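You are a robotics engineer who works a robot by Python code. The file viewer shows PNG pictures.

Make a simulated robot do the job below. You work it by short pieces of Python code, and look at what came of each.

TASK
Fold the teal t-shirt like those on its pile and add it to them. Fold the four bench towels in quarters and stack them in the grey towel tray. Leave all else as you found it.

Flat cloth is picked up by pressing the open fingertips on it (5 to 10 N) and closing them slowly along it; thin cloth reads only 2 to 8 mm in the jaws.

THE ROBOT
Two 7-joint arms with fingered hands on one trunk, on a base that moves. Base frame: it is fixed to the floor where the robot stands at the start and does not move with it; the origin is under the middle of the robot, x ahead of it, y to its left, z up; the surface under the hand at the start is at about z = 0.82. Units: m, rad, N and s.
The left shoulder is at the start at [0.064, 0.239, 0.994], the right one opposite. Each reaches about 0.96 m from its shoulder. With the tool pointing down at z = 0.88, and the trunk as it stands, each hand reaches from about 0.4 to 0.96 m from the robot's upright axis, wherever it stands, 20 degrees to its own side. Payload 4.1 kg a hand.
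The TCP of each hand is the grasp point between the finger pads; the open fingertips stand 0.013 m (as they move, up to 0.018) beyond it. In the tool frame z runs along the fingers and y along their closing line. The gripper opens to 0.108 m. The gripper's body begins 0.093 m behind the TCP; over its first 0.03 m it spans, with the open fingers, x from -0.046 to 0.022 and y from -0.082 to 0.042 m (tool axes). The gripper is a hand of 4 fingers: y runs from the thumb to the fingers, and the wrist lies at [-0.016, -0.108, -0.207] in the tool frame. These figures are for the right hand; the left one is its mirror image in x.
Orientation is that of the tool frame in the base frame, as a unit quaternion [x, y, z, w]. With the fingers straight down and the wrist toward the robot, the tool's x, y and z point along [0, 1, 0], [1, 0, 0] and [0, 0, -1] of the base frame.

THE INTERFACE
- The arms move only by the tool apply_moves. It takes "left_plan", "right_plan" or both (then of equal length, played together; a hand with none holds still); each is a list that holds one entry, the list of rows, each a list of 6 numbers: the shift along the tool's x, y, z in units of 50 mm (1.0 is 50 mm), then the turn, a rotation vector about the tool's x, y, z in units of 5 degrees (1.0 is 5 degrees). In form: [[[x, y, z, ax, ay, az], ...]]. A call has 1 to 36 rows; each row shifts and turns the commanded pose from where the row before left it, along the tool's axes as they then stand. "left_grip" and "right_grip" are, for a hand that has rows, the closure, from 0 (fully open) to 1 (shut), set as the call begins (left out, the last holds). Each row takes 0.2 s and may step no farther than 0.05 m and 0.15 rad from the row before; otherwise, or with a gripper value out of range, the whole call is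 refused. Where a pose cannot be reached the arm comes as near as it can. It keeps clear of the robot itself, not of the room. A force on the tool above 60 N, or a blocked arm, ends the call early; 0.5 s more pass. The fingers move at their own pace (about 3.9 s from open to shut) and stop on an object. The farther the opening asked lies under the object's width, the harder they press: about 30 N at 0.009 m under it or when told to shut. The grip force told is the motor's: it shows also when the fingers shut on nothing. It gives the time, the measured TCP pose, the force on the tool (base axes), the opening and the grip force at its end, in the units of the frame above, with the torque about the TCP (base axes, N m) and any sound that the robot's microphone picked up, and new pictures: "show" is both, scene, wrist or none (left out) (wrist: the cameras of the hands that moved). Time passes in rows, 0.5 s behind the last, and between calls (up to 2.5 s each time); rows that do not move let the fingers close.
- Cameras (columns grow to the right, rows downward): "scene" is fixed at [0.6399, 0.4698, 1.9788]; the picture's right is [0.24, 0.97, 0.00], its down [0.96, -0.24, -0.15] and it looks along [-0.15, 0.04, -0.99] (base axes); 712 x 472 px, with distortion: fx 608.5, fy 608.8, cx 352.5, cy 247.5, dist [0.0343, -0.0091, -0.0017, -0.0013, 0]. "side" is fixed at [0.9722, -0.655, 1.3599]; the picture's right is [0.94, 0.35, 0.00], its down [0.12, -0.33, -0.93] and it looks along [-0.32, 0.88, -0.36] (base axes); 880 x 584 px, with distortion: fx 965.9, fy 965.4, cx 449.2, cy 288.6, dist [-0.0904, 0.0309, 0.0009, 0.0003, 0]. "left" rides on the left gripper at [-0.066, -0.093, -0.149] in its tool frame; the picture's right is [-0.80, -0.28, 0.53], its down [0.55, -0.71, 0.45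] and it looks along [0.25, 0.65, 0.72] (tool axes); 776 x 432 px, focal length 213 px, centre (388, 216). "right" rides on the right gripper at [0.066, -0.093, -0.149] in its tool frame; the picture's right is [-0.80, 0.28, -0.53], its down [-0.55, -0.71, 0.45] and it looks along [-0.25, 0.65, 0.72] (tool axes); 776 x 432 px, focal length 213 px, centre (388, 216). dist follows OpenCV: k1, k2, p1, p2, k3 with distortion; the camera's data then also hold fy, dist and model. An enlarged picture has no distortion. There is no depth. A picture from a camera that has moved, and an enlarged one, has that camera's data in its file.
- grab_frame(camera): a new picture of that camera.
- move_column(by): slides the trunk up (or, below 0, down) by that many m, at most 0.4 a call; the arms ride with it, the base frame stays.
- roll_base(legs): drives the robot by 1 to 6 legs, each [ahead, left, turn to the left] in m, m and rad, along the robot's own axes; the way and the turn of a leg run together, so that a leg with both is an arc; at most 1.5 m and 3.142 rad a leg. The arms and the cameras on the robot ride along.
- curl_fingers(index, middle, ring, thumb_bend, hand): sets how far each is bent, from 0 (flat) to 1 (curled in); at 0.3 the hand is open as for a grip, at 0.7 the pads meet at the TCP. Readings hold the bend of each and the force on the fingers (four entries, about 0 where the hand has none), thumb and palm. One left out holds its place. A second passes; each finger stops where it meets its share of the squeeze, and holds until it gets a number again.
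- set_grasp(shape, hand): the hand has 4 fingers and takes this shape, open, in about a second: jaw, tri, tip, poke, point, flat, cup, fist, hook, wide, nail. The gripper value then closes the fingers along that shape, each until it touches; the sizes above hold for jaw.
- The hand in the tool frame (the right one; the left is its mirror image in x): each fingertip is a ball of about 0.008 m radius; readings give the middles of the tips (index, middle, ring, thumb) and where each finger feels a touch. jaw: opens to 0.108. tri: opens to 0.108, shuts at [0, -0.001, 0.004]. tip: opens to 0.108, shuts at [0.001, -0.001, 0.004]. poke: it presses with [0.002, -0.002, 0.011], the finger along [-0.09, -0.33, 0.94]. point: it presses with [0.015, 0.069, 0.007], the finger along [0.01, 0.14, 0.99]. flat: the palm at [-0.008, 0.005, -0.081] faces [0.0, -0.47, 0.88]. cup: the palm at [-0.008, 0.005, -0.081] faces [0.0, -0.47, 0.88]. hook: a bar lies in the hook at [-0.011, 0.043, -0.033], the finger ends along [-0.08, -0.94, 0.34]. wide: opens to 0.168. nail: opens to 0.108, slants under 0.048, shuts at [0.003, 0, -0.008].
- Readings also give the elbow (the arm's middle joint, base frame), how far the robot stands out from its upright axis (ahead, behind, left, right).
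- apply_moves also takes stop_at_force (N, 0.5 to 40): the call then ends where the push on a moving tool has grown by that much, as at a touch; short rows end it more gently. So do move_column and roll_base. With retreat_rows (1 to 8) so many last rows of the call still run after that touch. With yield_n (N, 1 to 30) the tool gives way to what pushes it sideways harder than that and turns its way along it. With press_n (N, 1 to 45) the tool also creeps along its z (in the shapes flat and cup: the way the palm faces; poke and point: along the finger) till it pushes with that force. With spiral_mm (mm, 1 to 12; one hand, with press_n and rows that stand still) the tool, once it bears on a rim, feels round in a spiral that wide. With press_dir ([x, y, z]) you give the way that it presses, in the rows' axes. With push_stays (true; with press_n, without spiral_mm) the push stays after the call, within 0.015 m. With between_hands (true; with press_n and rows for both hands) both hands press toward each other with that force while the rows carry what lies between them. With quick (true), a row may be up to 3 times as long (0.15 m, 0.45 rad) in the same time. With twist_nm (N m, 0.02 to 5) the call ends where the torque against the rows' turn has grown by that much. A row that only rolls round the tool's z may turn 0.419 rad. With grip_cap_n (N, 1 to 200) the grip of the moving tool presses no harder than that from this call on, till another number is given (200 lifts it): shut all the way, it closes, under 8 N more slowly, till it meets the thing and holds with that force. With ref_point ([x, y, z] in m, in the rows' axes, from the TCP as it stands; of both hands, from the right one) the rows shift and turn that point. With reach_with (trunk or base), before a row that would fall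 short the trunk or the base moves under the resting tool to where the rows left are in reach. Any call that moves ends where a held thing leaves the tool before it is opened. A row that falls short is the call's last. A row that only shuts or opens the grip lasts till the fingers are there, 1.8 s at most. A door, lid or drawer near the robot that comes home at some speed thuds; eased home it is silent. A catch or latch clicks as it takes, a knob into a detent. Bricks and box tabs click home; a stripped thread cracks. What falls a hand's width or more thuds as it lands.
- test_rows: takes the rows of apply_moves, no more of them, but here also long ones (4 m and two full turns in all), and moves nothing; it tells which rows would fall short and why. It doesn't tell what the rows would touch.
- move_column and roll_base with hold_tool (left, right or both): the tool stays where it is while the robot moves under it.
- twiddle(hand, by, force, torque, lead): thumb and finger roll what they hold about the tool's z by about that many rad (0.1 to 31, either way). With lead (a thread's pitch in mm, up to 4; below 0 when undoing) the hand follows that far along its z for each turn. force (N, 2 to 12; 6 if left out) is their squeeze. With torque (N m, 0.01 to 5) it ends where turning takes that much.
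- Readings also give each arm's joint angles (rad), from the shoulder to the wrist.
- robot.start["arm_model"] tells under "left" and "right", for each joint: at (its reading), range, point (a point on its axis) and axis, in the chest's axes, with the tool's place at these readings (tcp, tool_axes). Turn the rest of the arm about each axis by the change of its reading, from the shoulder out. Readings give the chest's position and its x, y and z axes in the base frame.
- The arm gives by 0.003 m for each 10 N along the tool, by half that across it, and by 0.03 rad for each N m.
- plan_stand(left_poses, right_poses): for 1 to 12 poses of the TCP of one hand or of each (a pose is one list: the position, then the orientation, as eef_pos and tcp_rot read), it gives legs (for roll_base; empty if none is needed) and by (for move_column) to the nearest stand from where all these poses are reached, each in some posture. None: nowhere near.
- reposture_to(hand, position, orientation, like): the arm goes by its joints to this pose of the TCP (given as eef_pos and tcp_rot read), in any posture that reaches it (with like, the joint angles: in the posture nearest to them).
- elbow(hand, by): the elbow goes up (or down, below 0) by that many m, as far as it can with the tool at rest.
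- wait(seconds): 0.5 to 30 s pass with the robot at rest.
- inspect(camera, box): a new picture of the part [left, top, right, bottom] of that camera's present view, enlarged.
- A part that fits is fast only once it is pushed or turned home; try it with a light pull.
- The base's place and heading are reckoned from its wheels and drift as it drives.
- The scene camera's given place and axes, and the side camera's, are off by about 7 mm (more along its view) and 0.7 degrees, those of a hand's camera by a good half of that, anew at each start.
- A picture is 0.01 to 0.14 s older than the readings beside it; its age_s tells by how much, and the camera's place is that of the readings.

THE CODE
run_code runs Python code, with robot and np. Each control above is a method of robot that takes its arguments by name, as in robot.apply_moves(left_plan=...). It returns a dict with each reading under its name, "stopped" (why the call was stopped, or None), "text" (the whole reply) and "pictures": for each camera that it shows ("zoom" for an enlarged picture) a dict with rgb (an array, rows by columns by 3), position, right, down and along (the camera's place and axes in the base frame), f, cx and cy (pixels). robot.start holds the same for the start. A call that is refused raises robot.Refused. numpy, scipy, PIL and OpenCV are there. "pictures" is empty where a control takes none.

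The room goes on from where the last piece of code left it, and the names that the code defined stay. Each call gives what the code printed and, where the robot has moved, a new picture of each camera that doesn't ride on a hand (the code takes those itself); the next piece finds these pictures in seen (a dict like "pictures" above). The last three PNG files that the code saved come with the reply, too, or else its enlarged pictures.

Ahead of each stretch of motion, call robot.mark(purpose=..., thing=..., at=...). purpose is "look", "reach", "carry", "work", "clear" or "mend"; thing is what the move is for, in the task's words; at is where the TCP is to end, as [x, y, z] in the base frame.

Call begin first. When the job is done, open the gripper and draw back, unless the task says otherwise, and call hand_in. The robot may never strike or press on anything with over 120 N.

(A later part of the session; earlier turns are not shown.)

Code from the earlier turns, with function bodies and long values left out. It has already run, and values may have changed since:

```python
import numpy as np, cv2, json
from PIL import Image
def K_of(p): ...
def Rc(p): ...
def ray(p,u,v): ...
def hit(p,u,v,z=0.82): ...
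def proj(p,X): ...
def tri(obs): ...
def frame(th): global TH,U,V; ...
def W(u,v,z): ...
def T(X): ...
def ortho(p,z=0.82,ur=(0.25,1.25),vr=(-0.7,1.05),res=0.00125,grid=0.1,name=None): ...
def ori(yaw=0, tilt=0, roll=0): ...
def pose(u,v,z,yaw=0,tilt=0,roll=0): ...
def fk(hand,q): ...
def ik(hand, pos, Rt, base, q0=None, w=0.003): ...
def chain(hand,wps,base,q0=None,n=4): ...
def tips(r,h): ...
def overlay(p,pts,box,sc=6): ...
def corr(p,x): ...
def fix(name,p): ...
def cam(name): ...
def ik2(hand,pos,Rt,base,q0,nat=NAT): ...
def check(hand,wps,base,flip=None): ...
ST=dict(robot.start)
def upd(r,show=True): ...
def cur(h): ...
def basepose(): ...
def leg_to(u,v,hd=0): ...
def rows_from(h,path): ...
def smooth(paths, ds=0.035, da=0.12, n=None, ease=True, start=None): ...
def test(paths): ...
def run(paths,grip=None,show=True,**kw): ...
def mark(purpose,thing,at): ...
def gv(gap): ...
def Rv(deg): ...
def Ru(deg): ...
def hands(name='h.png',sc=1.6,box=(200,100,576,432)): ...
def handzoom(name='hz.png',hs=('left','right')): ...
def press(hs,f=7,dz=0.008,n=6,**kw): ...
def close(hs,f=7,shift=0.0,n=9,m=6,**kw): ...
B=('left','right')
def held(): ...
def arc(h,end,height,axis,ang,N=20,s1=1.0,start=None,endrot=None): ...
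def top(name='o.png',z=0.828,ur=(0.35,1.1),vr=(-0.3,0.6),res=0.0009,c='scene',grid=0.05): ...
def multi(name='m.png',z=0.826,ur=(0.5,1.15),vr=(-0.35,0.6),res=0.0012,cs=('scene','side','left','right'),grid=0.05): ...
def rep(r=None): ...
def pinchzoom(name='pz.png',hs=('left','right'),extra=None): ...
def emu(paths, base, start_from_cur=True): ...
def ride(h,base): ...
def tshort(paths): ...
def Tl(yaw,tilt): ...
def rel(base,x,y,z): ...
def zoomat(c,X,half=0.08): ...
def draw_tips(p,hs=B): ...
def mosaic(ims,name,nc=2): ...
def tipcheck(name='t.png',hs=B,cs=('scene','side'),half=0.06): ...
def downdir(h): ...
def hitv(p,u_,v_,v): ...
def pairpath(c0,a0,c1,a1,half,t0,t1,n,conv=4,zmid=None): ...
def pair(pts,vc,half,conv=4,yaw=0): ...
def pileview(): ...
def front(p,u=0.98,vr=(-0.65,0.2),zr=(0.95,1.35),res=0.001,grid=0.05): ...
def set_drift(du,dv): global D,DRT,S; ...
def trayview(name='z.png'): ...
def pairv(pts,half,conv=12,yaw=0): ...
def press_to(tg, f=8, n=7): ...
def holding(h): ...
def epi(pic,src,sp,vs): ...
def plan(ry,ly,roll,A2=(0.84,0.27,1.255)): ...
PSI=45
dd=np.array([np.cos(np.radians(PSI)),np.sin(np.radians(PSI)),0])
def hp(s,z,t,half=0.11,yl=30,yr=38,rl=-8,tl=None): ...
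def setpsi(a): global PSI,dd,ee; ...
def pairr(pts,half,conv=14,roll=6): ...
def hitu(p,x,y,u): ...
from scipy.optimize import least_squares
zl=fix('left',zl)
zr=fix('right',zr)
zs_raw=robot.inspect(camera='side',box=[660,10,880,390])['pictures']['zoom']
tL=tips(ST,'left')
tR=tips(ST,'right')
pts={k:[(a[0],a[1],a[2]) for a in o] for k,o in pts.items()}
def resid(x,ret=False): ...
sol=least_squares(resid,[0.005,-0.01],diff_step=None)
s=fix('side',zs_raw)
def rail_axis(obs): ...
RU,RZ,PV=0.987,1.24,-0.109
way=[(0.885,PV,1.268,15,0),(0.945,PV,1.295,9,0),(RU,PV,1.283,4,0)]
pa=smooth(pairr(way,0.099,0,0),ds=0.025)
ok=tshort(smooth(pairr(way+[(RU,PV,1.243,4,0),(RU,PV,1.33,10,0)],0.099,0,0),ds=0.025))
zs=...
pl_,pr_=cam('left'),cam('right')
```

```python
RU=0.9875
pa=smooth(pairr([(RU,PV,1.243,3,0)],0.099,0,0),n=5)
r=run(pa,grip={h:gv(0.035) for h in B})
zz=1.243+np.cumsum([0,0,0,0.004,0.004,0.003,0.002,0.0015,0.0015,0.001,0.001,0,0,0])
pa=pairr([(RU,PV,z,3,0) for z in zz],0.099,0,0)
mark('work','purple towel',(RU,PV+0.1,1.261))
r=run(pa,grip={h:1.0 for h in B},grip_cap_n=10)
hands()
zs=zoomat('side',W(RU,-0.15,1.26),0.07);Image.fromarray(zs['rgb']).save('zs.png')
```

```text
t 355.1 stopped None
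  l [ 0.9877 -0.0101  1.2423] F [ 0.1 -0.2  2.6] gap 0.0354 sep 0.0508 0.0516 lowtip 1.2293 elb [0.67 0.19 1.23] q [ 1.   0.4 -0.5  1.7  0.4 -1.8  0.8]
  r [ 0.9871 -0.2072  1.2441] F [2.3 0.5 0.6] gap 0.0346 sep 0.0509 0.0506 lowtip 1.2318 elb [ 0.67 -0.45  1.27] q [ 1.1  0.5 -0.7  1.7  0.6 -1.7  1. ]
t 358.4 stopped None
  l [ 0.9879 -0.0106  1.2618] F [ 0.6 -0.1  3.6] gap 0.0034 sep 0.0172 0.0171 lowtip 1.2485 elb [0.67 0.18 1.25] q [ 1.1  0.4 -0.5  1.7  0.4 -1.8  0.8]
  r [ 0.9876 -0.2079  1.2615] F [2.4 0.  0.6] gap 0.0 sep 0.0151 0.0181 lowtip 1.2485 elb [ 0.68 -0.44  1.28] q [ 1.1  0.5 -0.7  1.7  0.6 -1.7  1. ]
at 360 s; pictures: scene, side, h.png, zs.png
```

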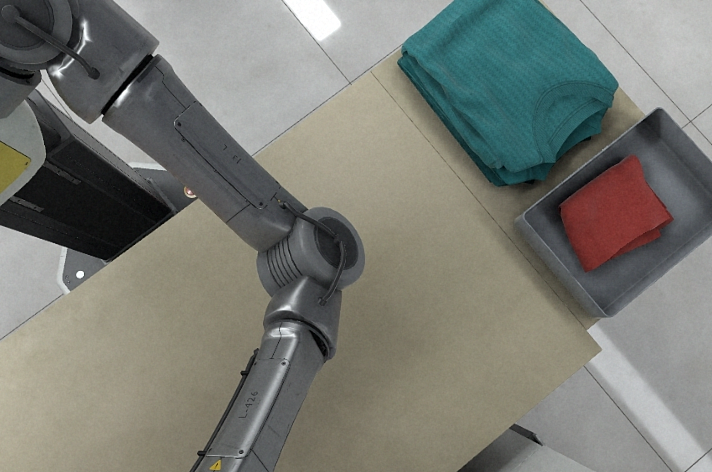

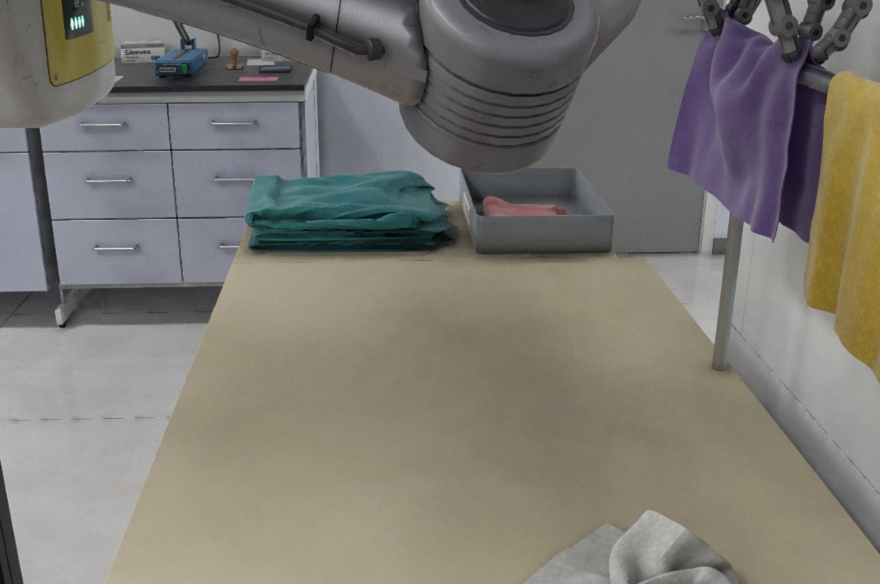

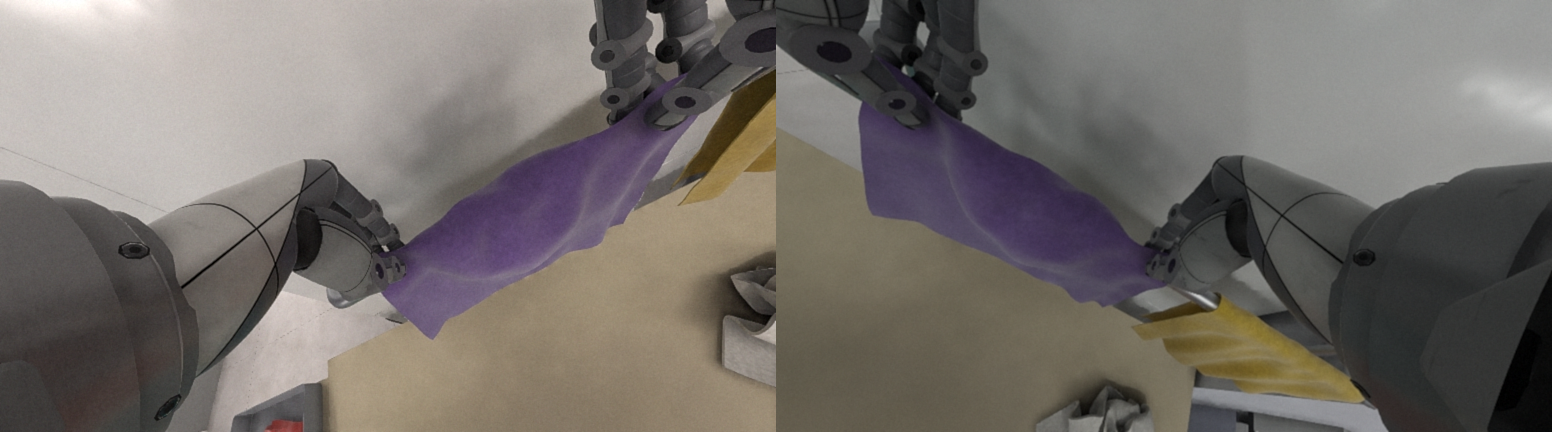

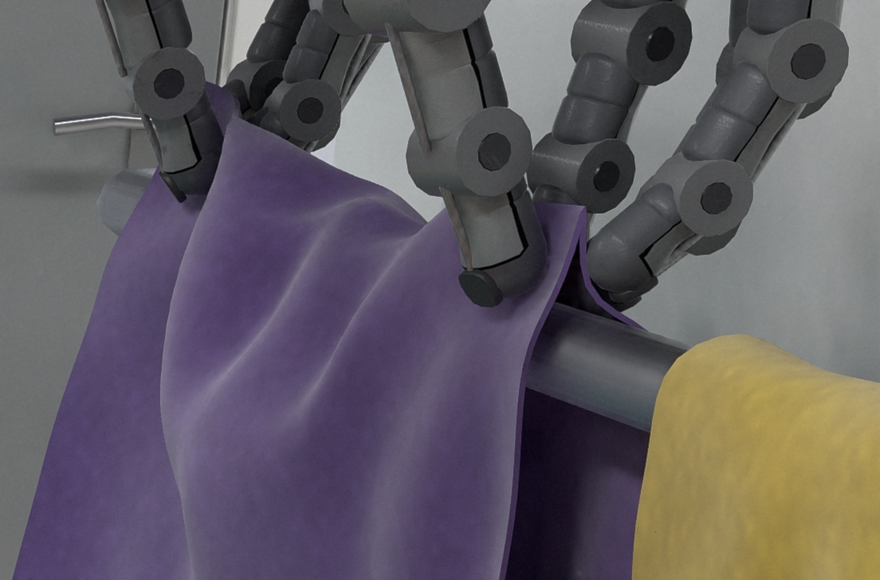

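```python
HP=0.1015
w1=pairr([(0.982,PV,1.295,5,0)],0.1,0,0);w2=pairr([(0.91,PV,1.345,18,0),(0.82,PV,1.33,26,3),(0.785,PV,1.25,24,8),(0.80,PV,1.16,18,14)],HP,4,0)
pa=smooth({h:w1[h]+w2[h] for h in B},ds=0.033)
if tshort(pa):
    mark('carry','purple towel',(0.80,PV,1.16))
    r=run(pa,grip={h:1.0 for h in B},grip_cap_n=200)
    hands()
    zs=zoomat('side',W(0.82,-0.11,1.08),0.17);Image.fromarray(zs['rgb']).save('zs.png')
    YL=[cam('left'),cam('right')]
```

```text
15 left hand would fall short: row 9, 10 (row 9: joint 4, 6 at its end (1 is at the shoulder); short by 0.005 m and 0.0 rad; another posture of the arm reaches the last pose; with reach_with the robot looks for a place from which the rows are in reach)
at 360 s; pictures: scene, side
```

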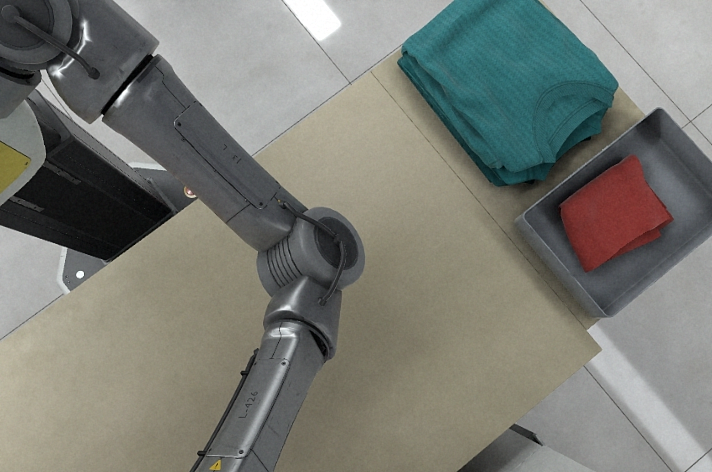

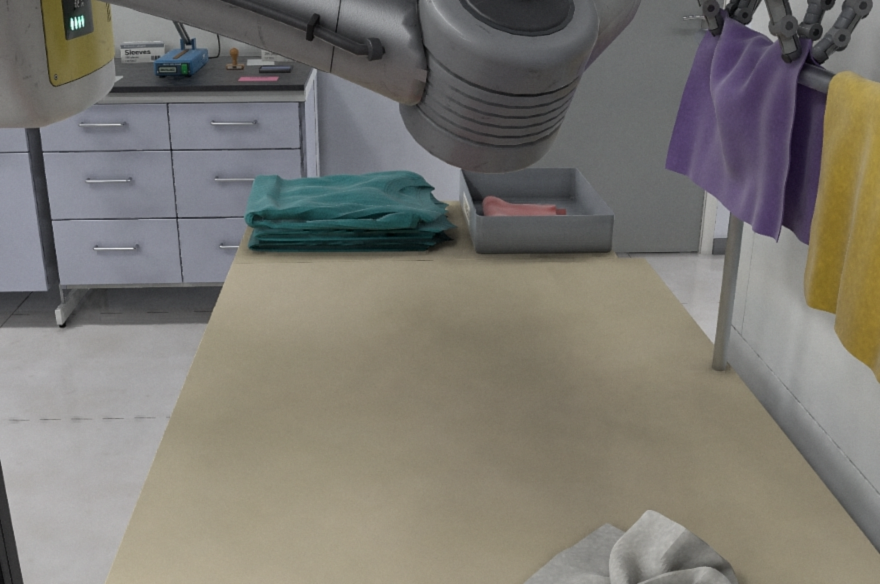

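```python
for w2 in (pairr([(0.915,PV,1.345,24,0),(0.835,PV,1.33,36,0),(0.80,PV,1.25,32,0),(0.80,PV,1.16,22,5)],HP,6,3),pairr([(0.915,PV,1.345,24,0),(0.85,PV,1.35,40,0),(0.815,PV,1.27,36,0),(0.80,PV,1.16,22,0)],HP,8,5)):
    pa=smooth({h:w1[h]+w2[h] for h in B},ds=0.033)
    if tshort(pa):
        mark('carry','purple towel',(0.80,PV,1.16))
        r=run(pa,grip={h:1.0 for h in B},grip_cap_n=200)
        hands()
        zs=zoomat('side',W(0.82,-0.11,1.08),0.17);Image.fromarray(zs['rgb']).save('zs.png')
        YL=[cam('left'),cam('right')]
        break
```

```text
15 every row is in reach
t 363.9 stopped None
  l [ 0.7905 -0.0085  1.1596] F [ 1.9 -0.2  3.2] gap 0.0 sep 0.0101 0.0083 lowtip 1.1488 elb [0.51 0.25 1.08] q [ 0.5  0.4 -0.8  2.4 -0.2 -1.7  0.9]
  r [ 0.8083 -0.2109  1.1597] F [0.3 1.2 2.3] gap 0.0 sep 0.0116 0.0074 lowtip 1.1466 elb [ 0.54 -0.55  1.15] q [ 0.6  0.7 -0.9  2.4  0.1 -1.5  1.1]
at 366 s; pictures: scene, side, h.png, zs.png
```

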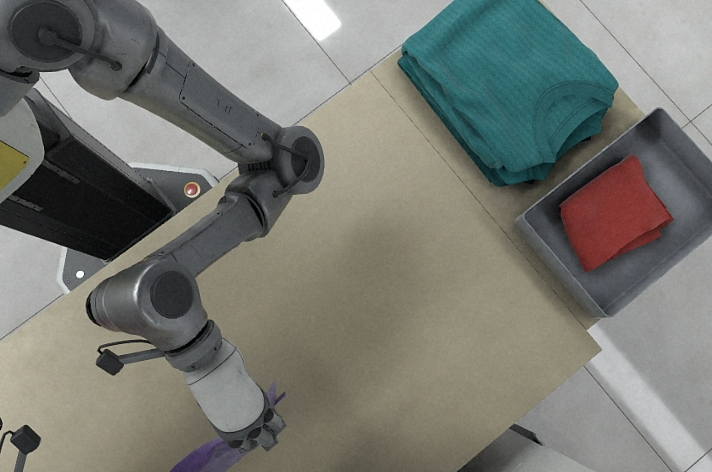

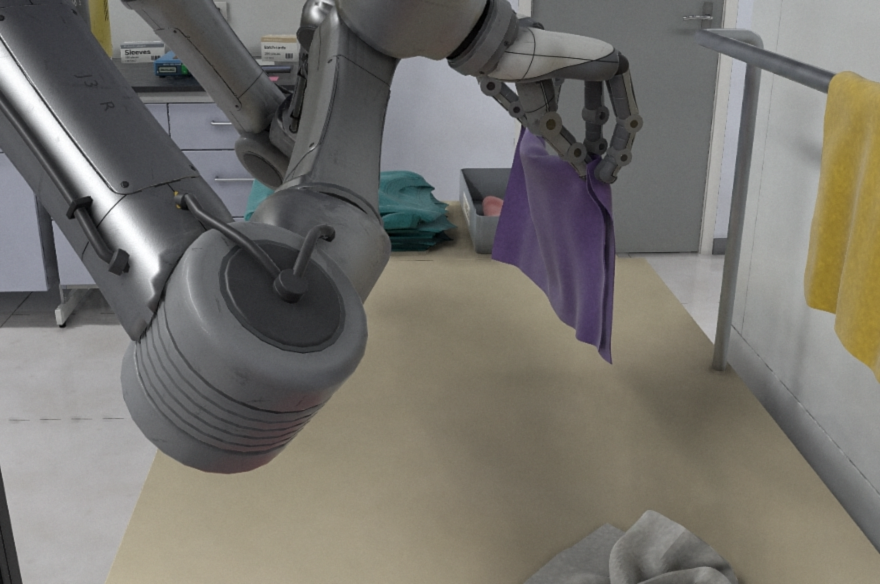

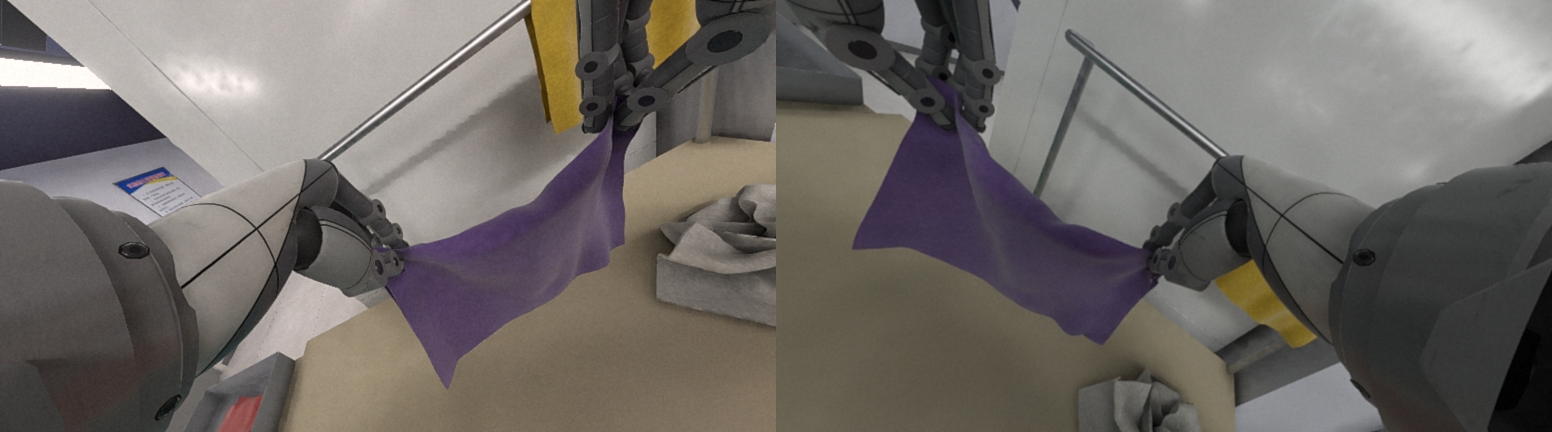

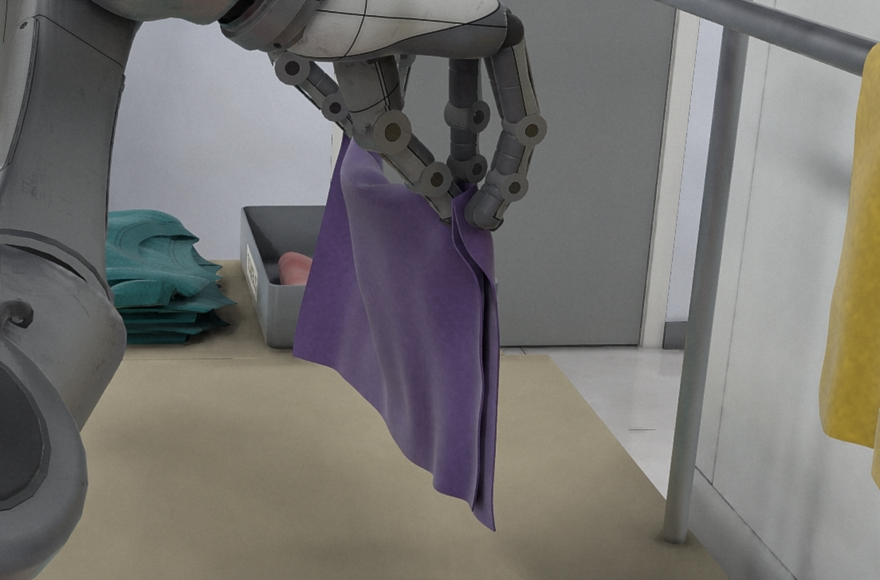

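```python
zy=fix('left',robot.inspect(camera='left',box=[500,0,640,150])['pictures']['zoom']);Image.fromarray(zy['rgb']).save('zy.png')
def hitu(p,x,y,u):
    r=ray(p,x,y);o=np.array(p['position']);return T(o+r*(u-o@U)/(r@U))
print('yellow front',hitu(zl,988/2,367/2,0.984),'back',hitu(zl,960/2,337/2,1.002),hitu(zl,960/2,337/2,1.01))
mark('carry','purple towel',(0.73,0.29,1.16))
r=upd(robot.roll_base(legs=[leg_to(0.165,0.285,0)]));print(basepose())
b=zoomat('scene',W(0.73,0.29,1.06),0.18);Image.fromarray(b['rgb']).save('b.png')
tipcheck()
```

```text
yellow front [ 0.984  -0.2854  1.0628] back [ 1.002  -0.2892  1.0772] [ 1.01   -0.2954  1.0706]
t 370.0 stopped None
  l [0.7158 0.3801 1.1601] F [-0.5 -0.1  3.2] gap 0.0 sep 0.0115 0.0083 lowtip 1.1493 elb [0.43 0.64 1.08] q [ 0.5  0.4 -0.8  2.4 -0.2 -1.7  0.9]
  r [0.7324 0.1777 1.16  ] F [ 1.4  1.8 -0.7] gap 0.0 sep 0.0116 0.0074 lowtip 1.1469 elb [ 0.46 -0.16  1.15] q [ 0.6  0.7 -0.9  2.4  0.1 -1.5  1.1]
(np.float64(0.16276347110028258), np.float64(0.2748316802615512), np.float64(-0.1930683840185068), 1.3902)
at 371 s; pictures: scene, side, zy.png, b.png, t.png
```

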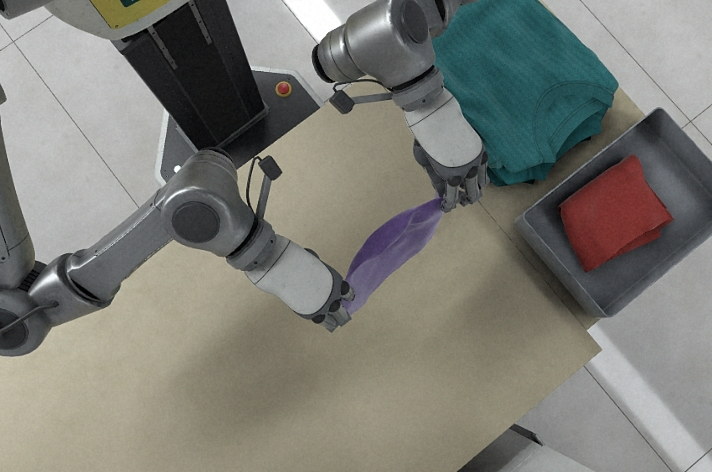

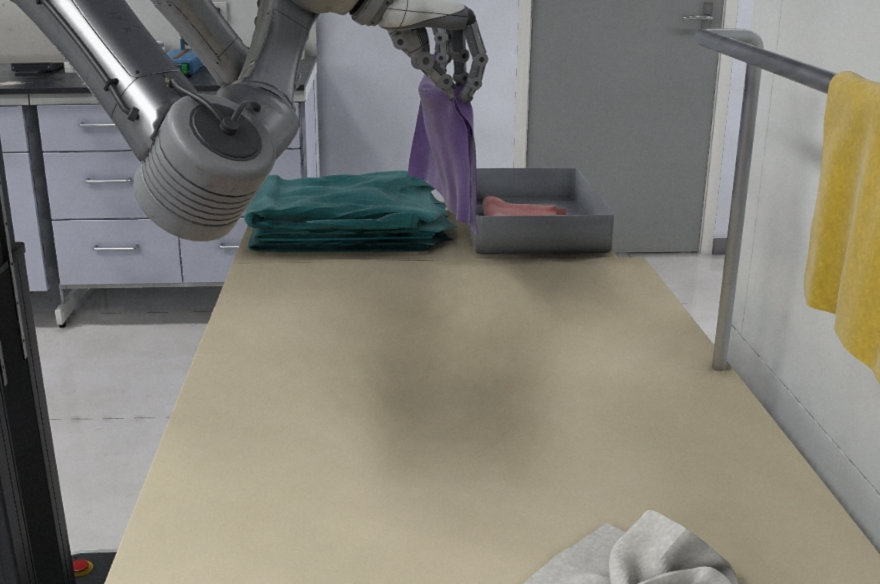

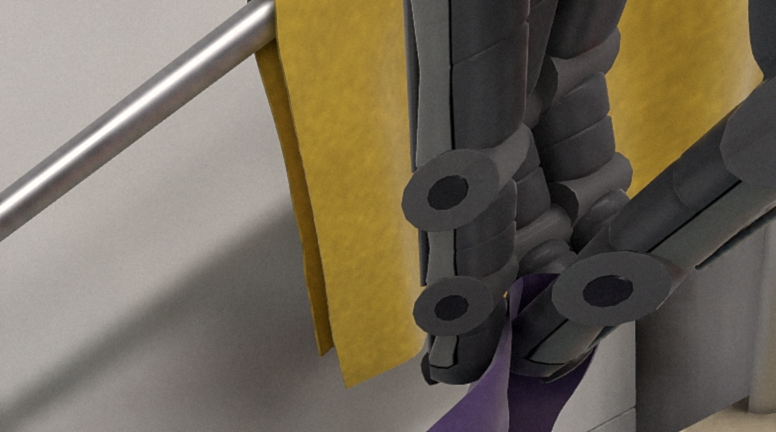

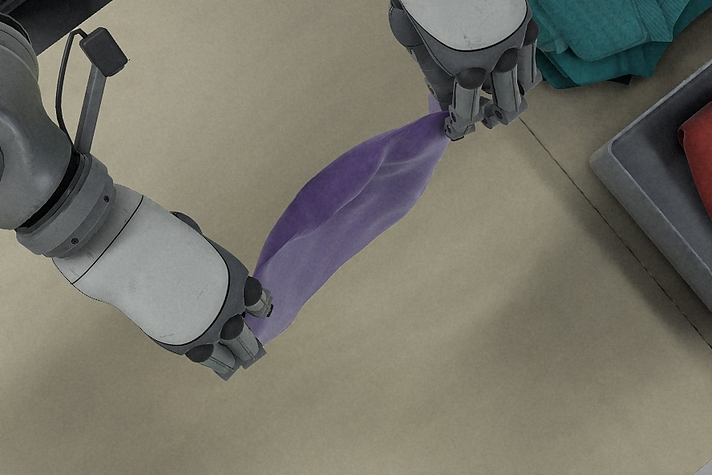

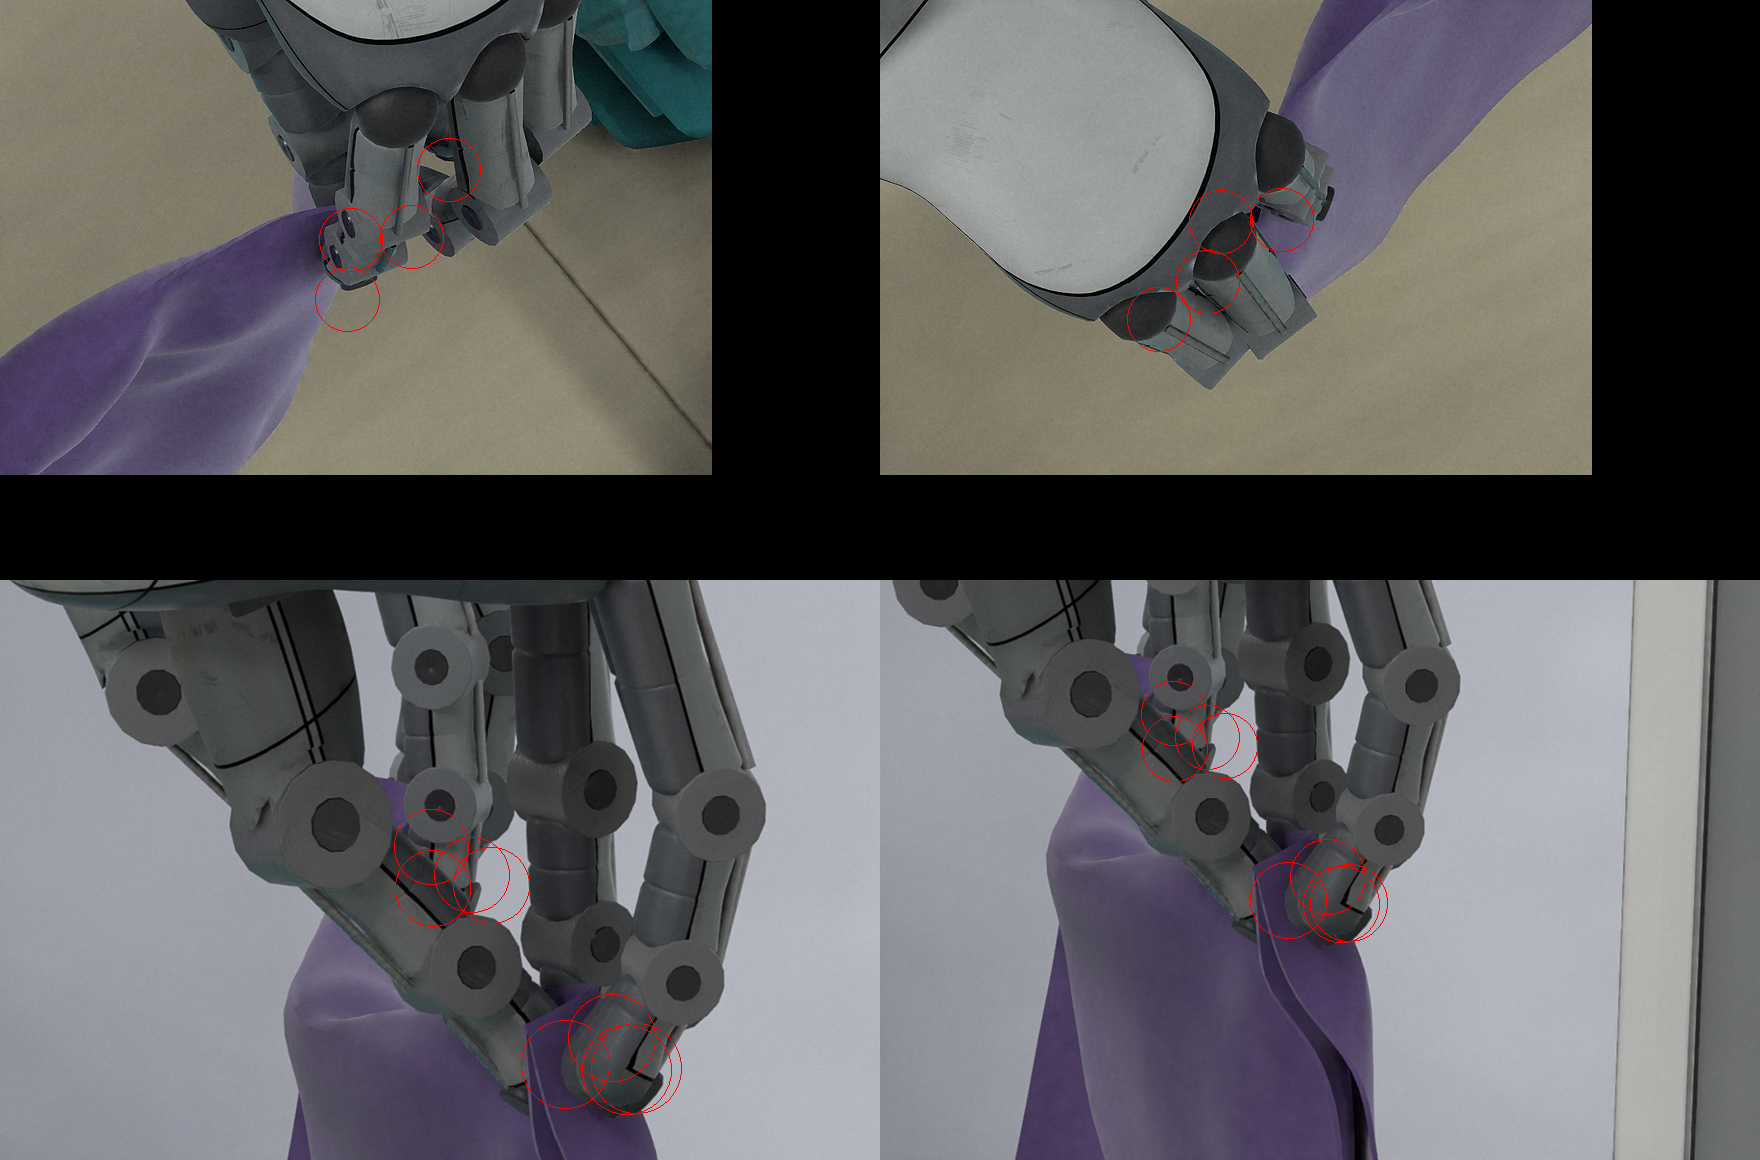

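```python
set_drift(0.0094,-0.015)
setpsi(40);F0=np.array([0.692,0.21,0])
def lay(s,z,t,y=None): c=F0+s*dd;return (c[0],c[1],z,t,PSI if y is None else y)
HP=0.1042
way=[(0.80,0.32,1.10,22,24),lay(0.235,1.02,24),lay(0.225,0.992,25),lay(0.155,0.968,27),lay(0.08,0.925,29),lay(0.025,0.872,30),lay(0.0,0.842,30)]
pa=smooth(pairr(way,HP,7,2),ds=0.03)
if tshort(pa):
    mark('work','purple towel',(0.625,0.29,0.842))
    r=run(pa)
    ps=multi(z=0.825,ur=(0.5,1.0),vr=(0.0,0.52),res=0.0008)
    zs=zoomat('side',W(0.75,0.26,0.86),0.14);Image.fromarray(zs['rgb']).save('zs.png')
```

```text
23 every row is in reach
t 377.1 stopped None
  l [0.6256 0.2892 0.8421] F [ 0.9 -2.4  3. ] gap 0.0 sep 0.0115 0.0083 lowtip 0.8311 elb [0.3  0.5  1.01] q [ 0.1  0.  -1.2  1.3 -1.  -1.6  1.9]
  r [0.7597 0.1292 0.8423] F [-0.2  1.7  1.1] gap 0.0 sep 0.0116 0.0074 lowtip 0.8282 elb [ 0.38 -0.19  1.12] q [ 0.4  0.7 -1.1  1.5  0.5  0.   0.2]
at 377 s; pictures: scene, side, m.png, zs.png
```

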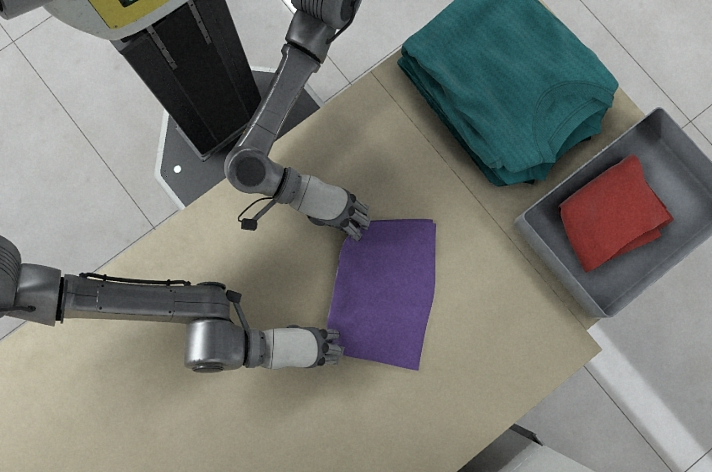

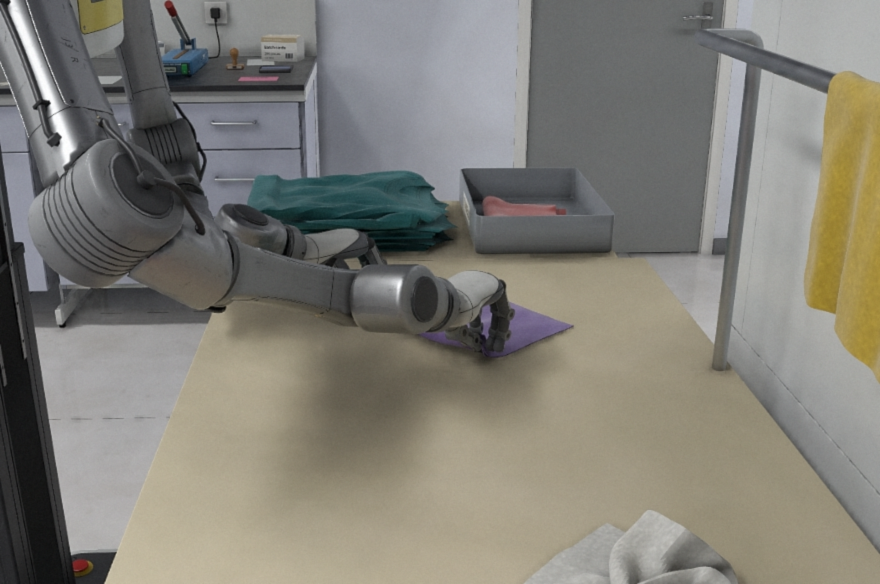

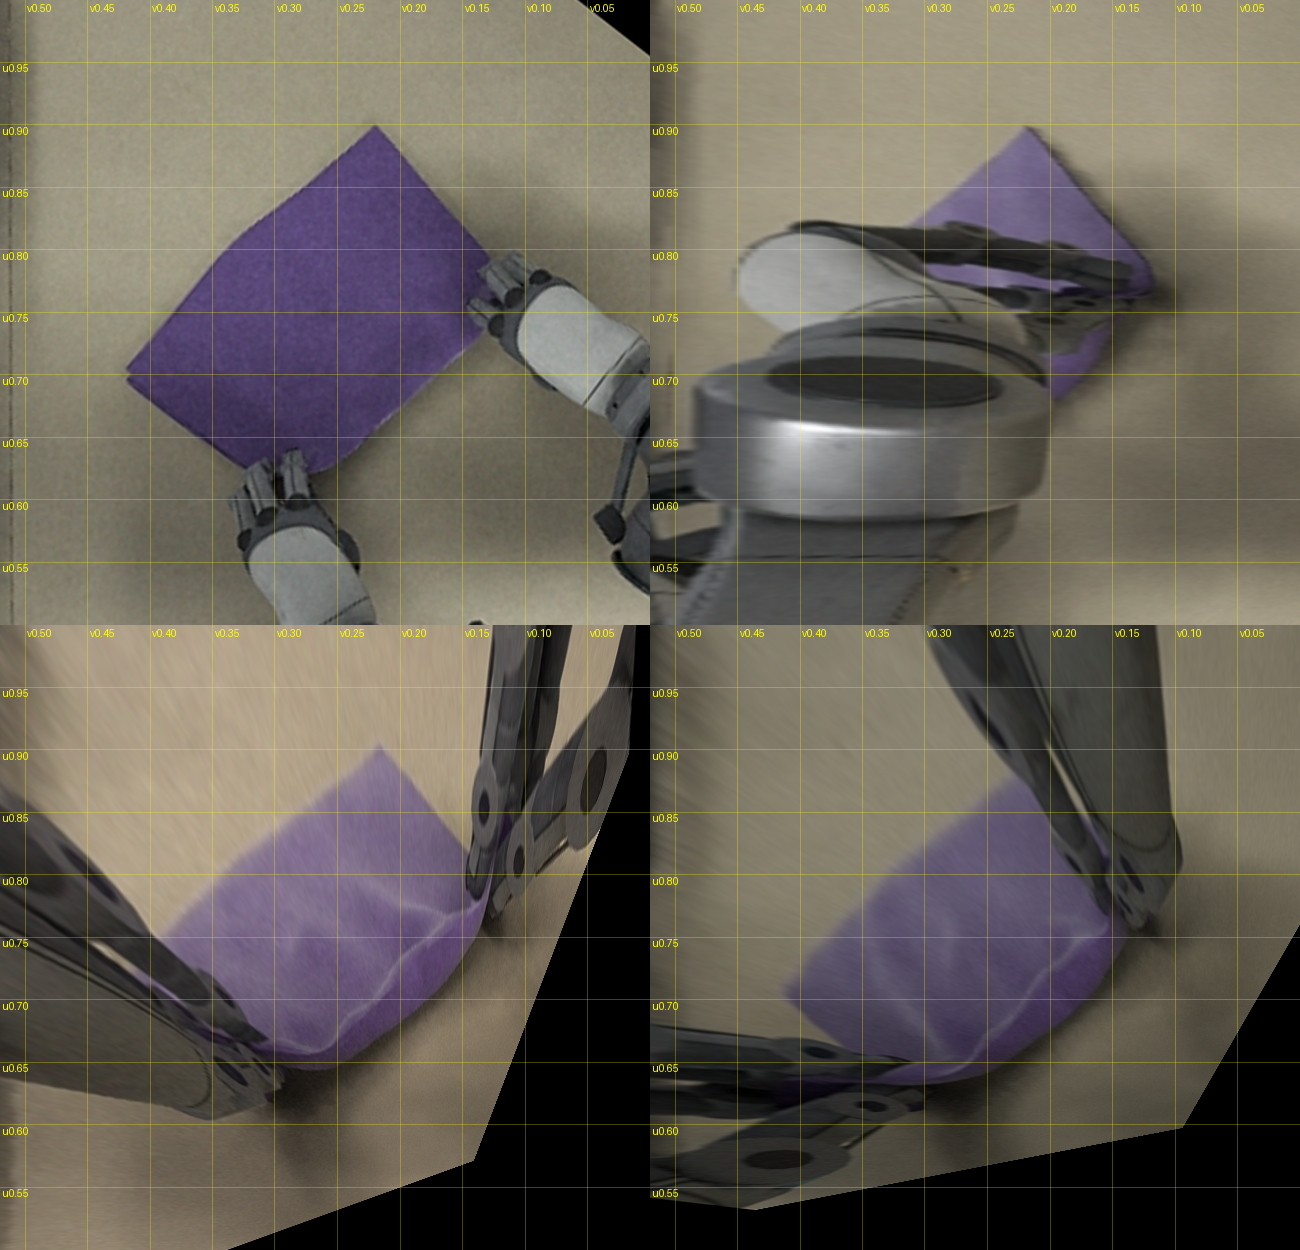

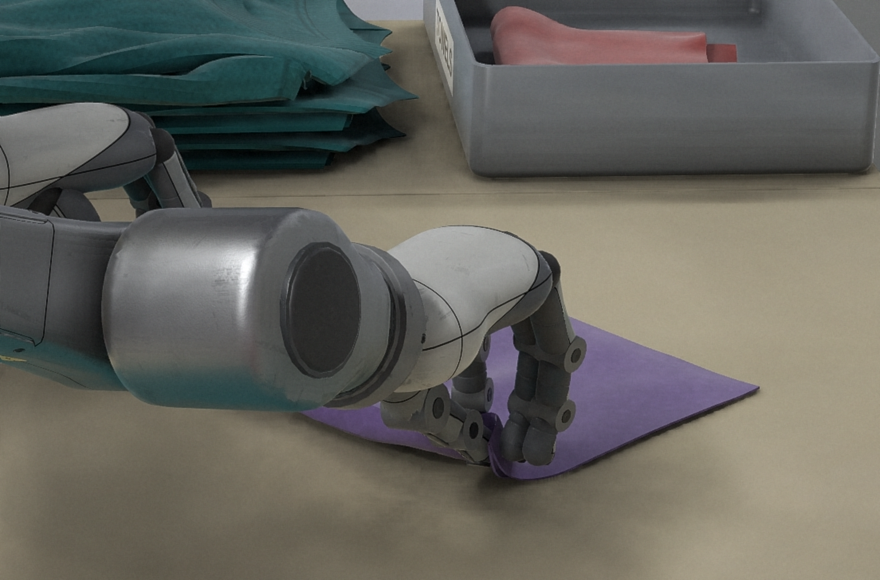

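```python
p1=smooth(pairr([lay(-0.004,0.843,14)],HP+0.003,7,2),n=5,ease=False)
a_=pairr([lay(-0.035,0.841,5),lay(-0.058,0.852,3)],HP+0.004,7,2)
Y=-45;C=(0.745,0.265)
hv=pairr([(*C,0.868,2,Y)],0.056,12,7)
mid={'left':[((0.68,0.31,0.905),ori(-10,3,-4))],'right':[((0.71,0.14,0.905),ori(8,3,4))]}
p2=smooth({h:a_[h]+mid[h]+hv[h] for h in B},ds=0.03,da=0.13,start={h:p1[h][-1] for h in B})
pa={h:p1[h]+p2[h] for h in B}
if tshort(pa):
    mark('clear','purple towel',a_['left'][-1][0])
    r=run({h:pa[h][:9] for h in B},grip={h:gv(0.034) for h in B},show=False)
    mark('reach','purple towel',hv['left'][-1][0])
    r=run({h:pa[h][9:] for h in B},grip={h:gv(0.055) for h in B})
    ps=multi(z=0.826,ur=(0.55,0.95),vr=(0.05,0.47),res=0.0006)
    zs=zoomat('side',W(0.75,0.26,0.87),0.13);Image.fromarray(zs['rgb']).save('zs.png')
    for h in B: print(np.round([T(x) for x in tips(ST,h)],3))
```

```text
22 every row is in reach
t 383.9 stopped None
  l [0.7844 0.3053 0.8673] F [-0.4  0.1  2.5] gap 0.0533 sep 0.0694 0.0698 lowtip 0.8547 elb [0.52 0.66 1.17] q [ 0.8  0.6 -1.2  1.5  1.  -0.6  0.1]
  r [0.7066 0.2246 0.8684] F [1.2 0.8 1.2] gap 0.053 sep 0.0698 0.0702 lowtip 0.8556 elb [ 0.36 -0.    1.03] q [ 0.3  0.2 -1.   1.6 -0.3 -1.6  1.6]
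[[0.795 0.271 0.865]
 [0.812 0.281 0.863]
 [0.827 0.291 0.864]
 [0.767 0.335 0.863]]
[[0.741 0.213 0.866]
 [0.731 0.197 0.865]
 [0.722 0.183 0.866]
 [0.676 0.241 0.864]]
at 384 s; pictures: scene, side, m.png, zs.png
```

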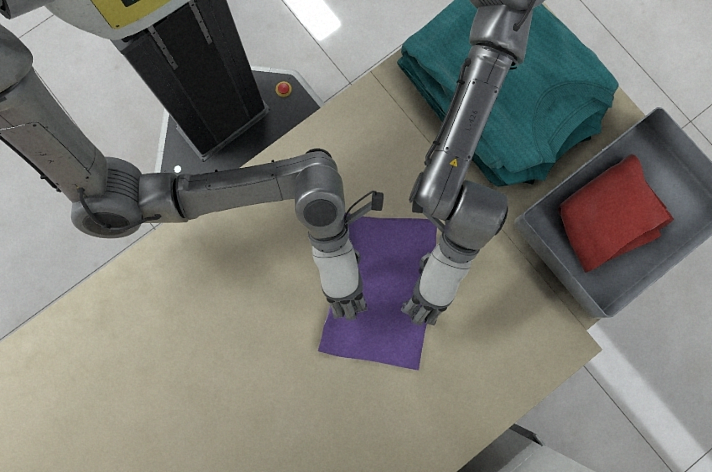

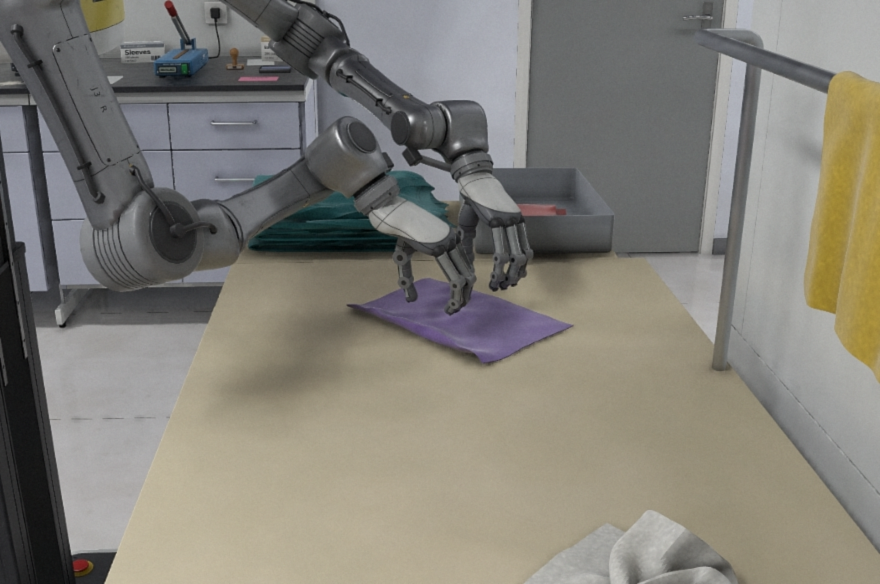

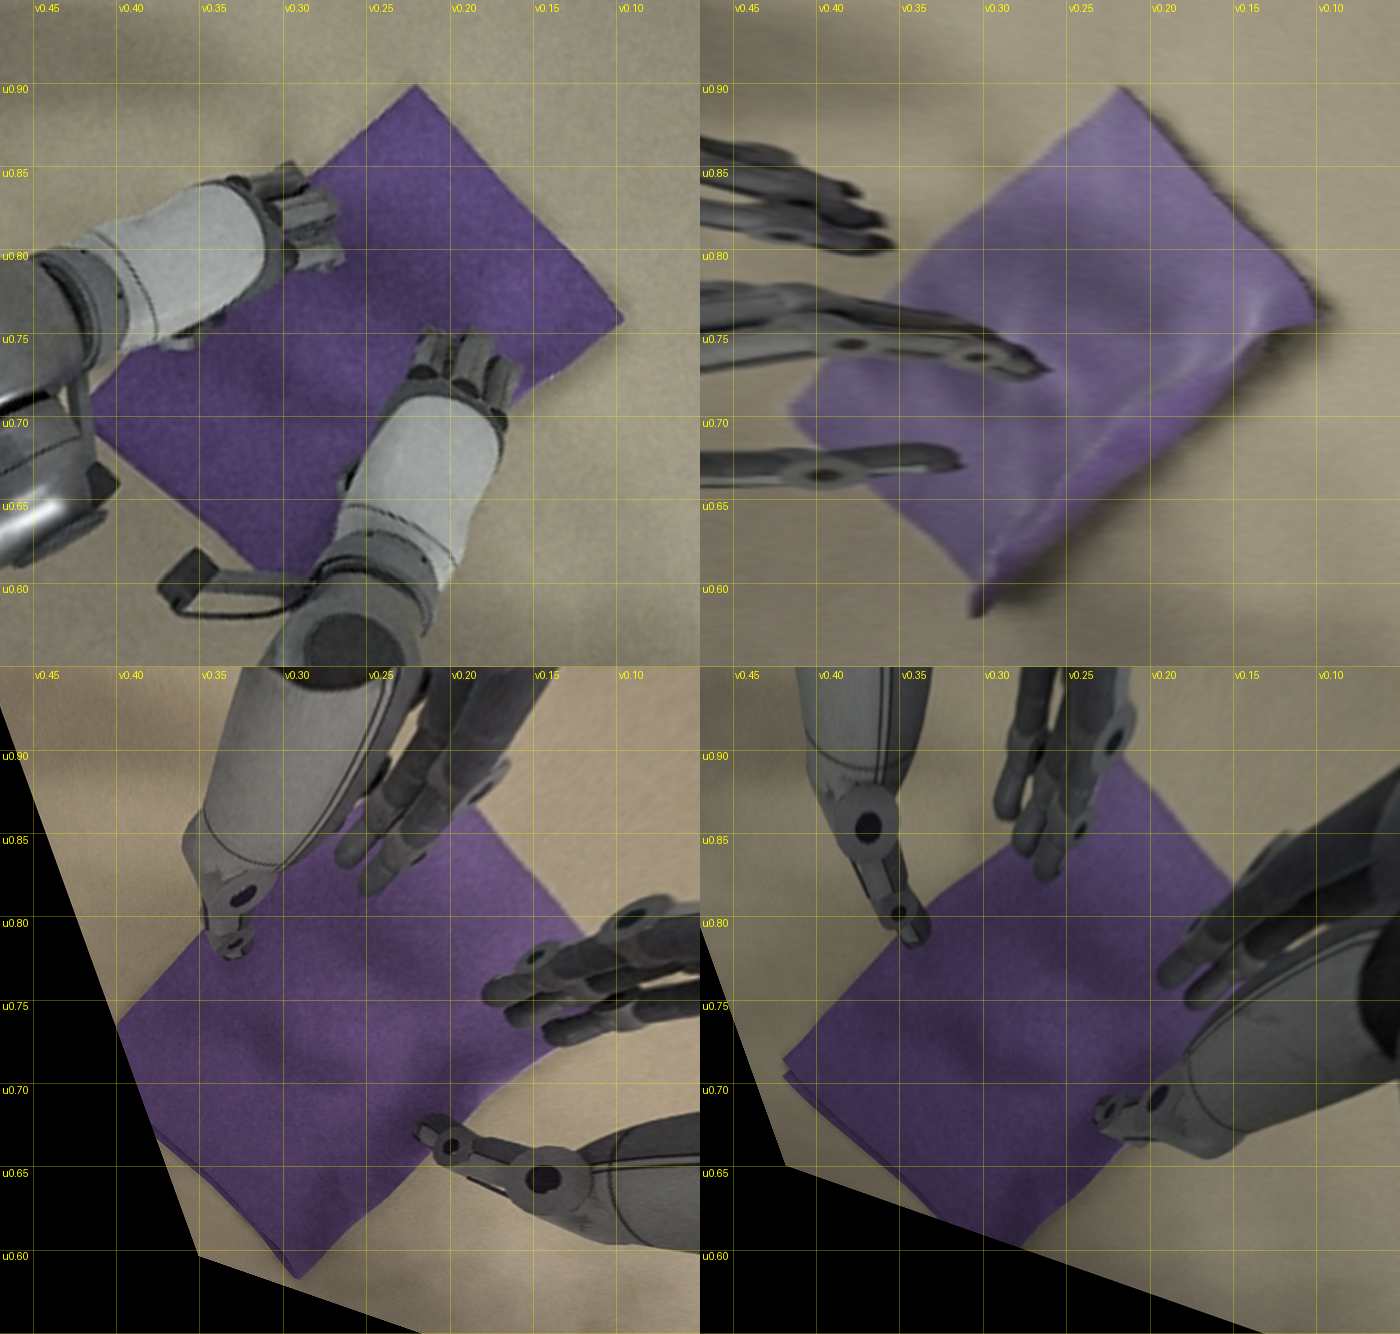

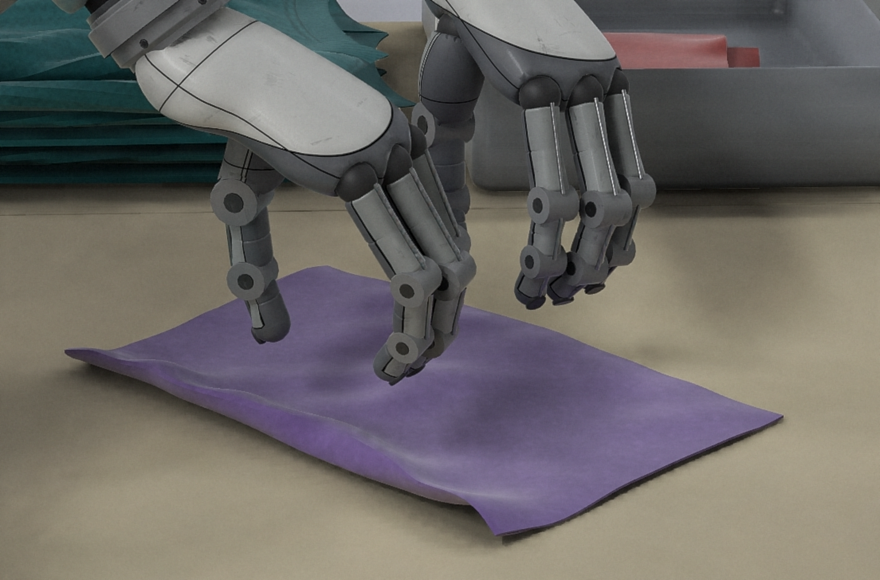

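```python
Y=-46.5;C=(0.7405,0.2587);HALF=0.059
tg=pairr([(*C,0.836,2,Y)],HALF,11,6)
mark('work','purple towel',tg['left'][0][0])
pa=smooth(tg,n=3,ease=False);pa={h:p+[p[-1]]*5 for h,p in pa.items()}
if tshort(pa):
    r=run(pa,press_n=10)
    r=close(B,f=10,n=11)
    zs=zoomat('side',W(0.75,0.26,0.87),0.13);Image.fromarray(zs['rgb']).save('zs.png')
    hands()
    top(z=0.826,ur=(0.55,0.95),vr=(0.05,0.47),res=0.0006)
```

```text
8 every row is in reach
t 386.0 stopped None
  l [0.7829 0.2994 0.8388] F [-1.   1.   3.7] gap 0.0533 sep 0.0694 0.0698 lowtip 0.8263 elb [0.52 0.64 1.16] q [ 0.8  0.5 -1.2  1.4  1.  -0.6  0. ]
  r [0.6976 0.2185 0.8371] F [1.1 1.3 4.4] gap 0.0533 sep 0.0698 0.0702 lowtip 0.8245 elb [0.35 0.01 1.03] q [ 0.3  0.2 -1.   1.6 -0.4 -1.5  1.7]
t 391.9 stopped None
  l [0.7824 0.2985 0.834 ] F [-1.6  1.4  9.3] gap 0.0 sep 0.0047 -0.0100 lowtip 0.8224 elb [0.52 0.64 1.16] q [ 0.8  0.5 -1.2  1.4  1.  -0.6  0. ]
  r [0.6978 0.2189 0.834 ] F [ 2.8  0.8 10.8] gap 0.0 sep 0.0124 0.0112 lowtip 0.8216 elb [0.35 0.01 1.03] q [ 0.3  0.2 -1.   1.5 -0.4 -1.5  1.7]
at 392 s; pictures: scene, side, zs.png, h.png, o.png
```

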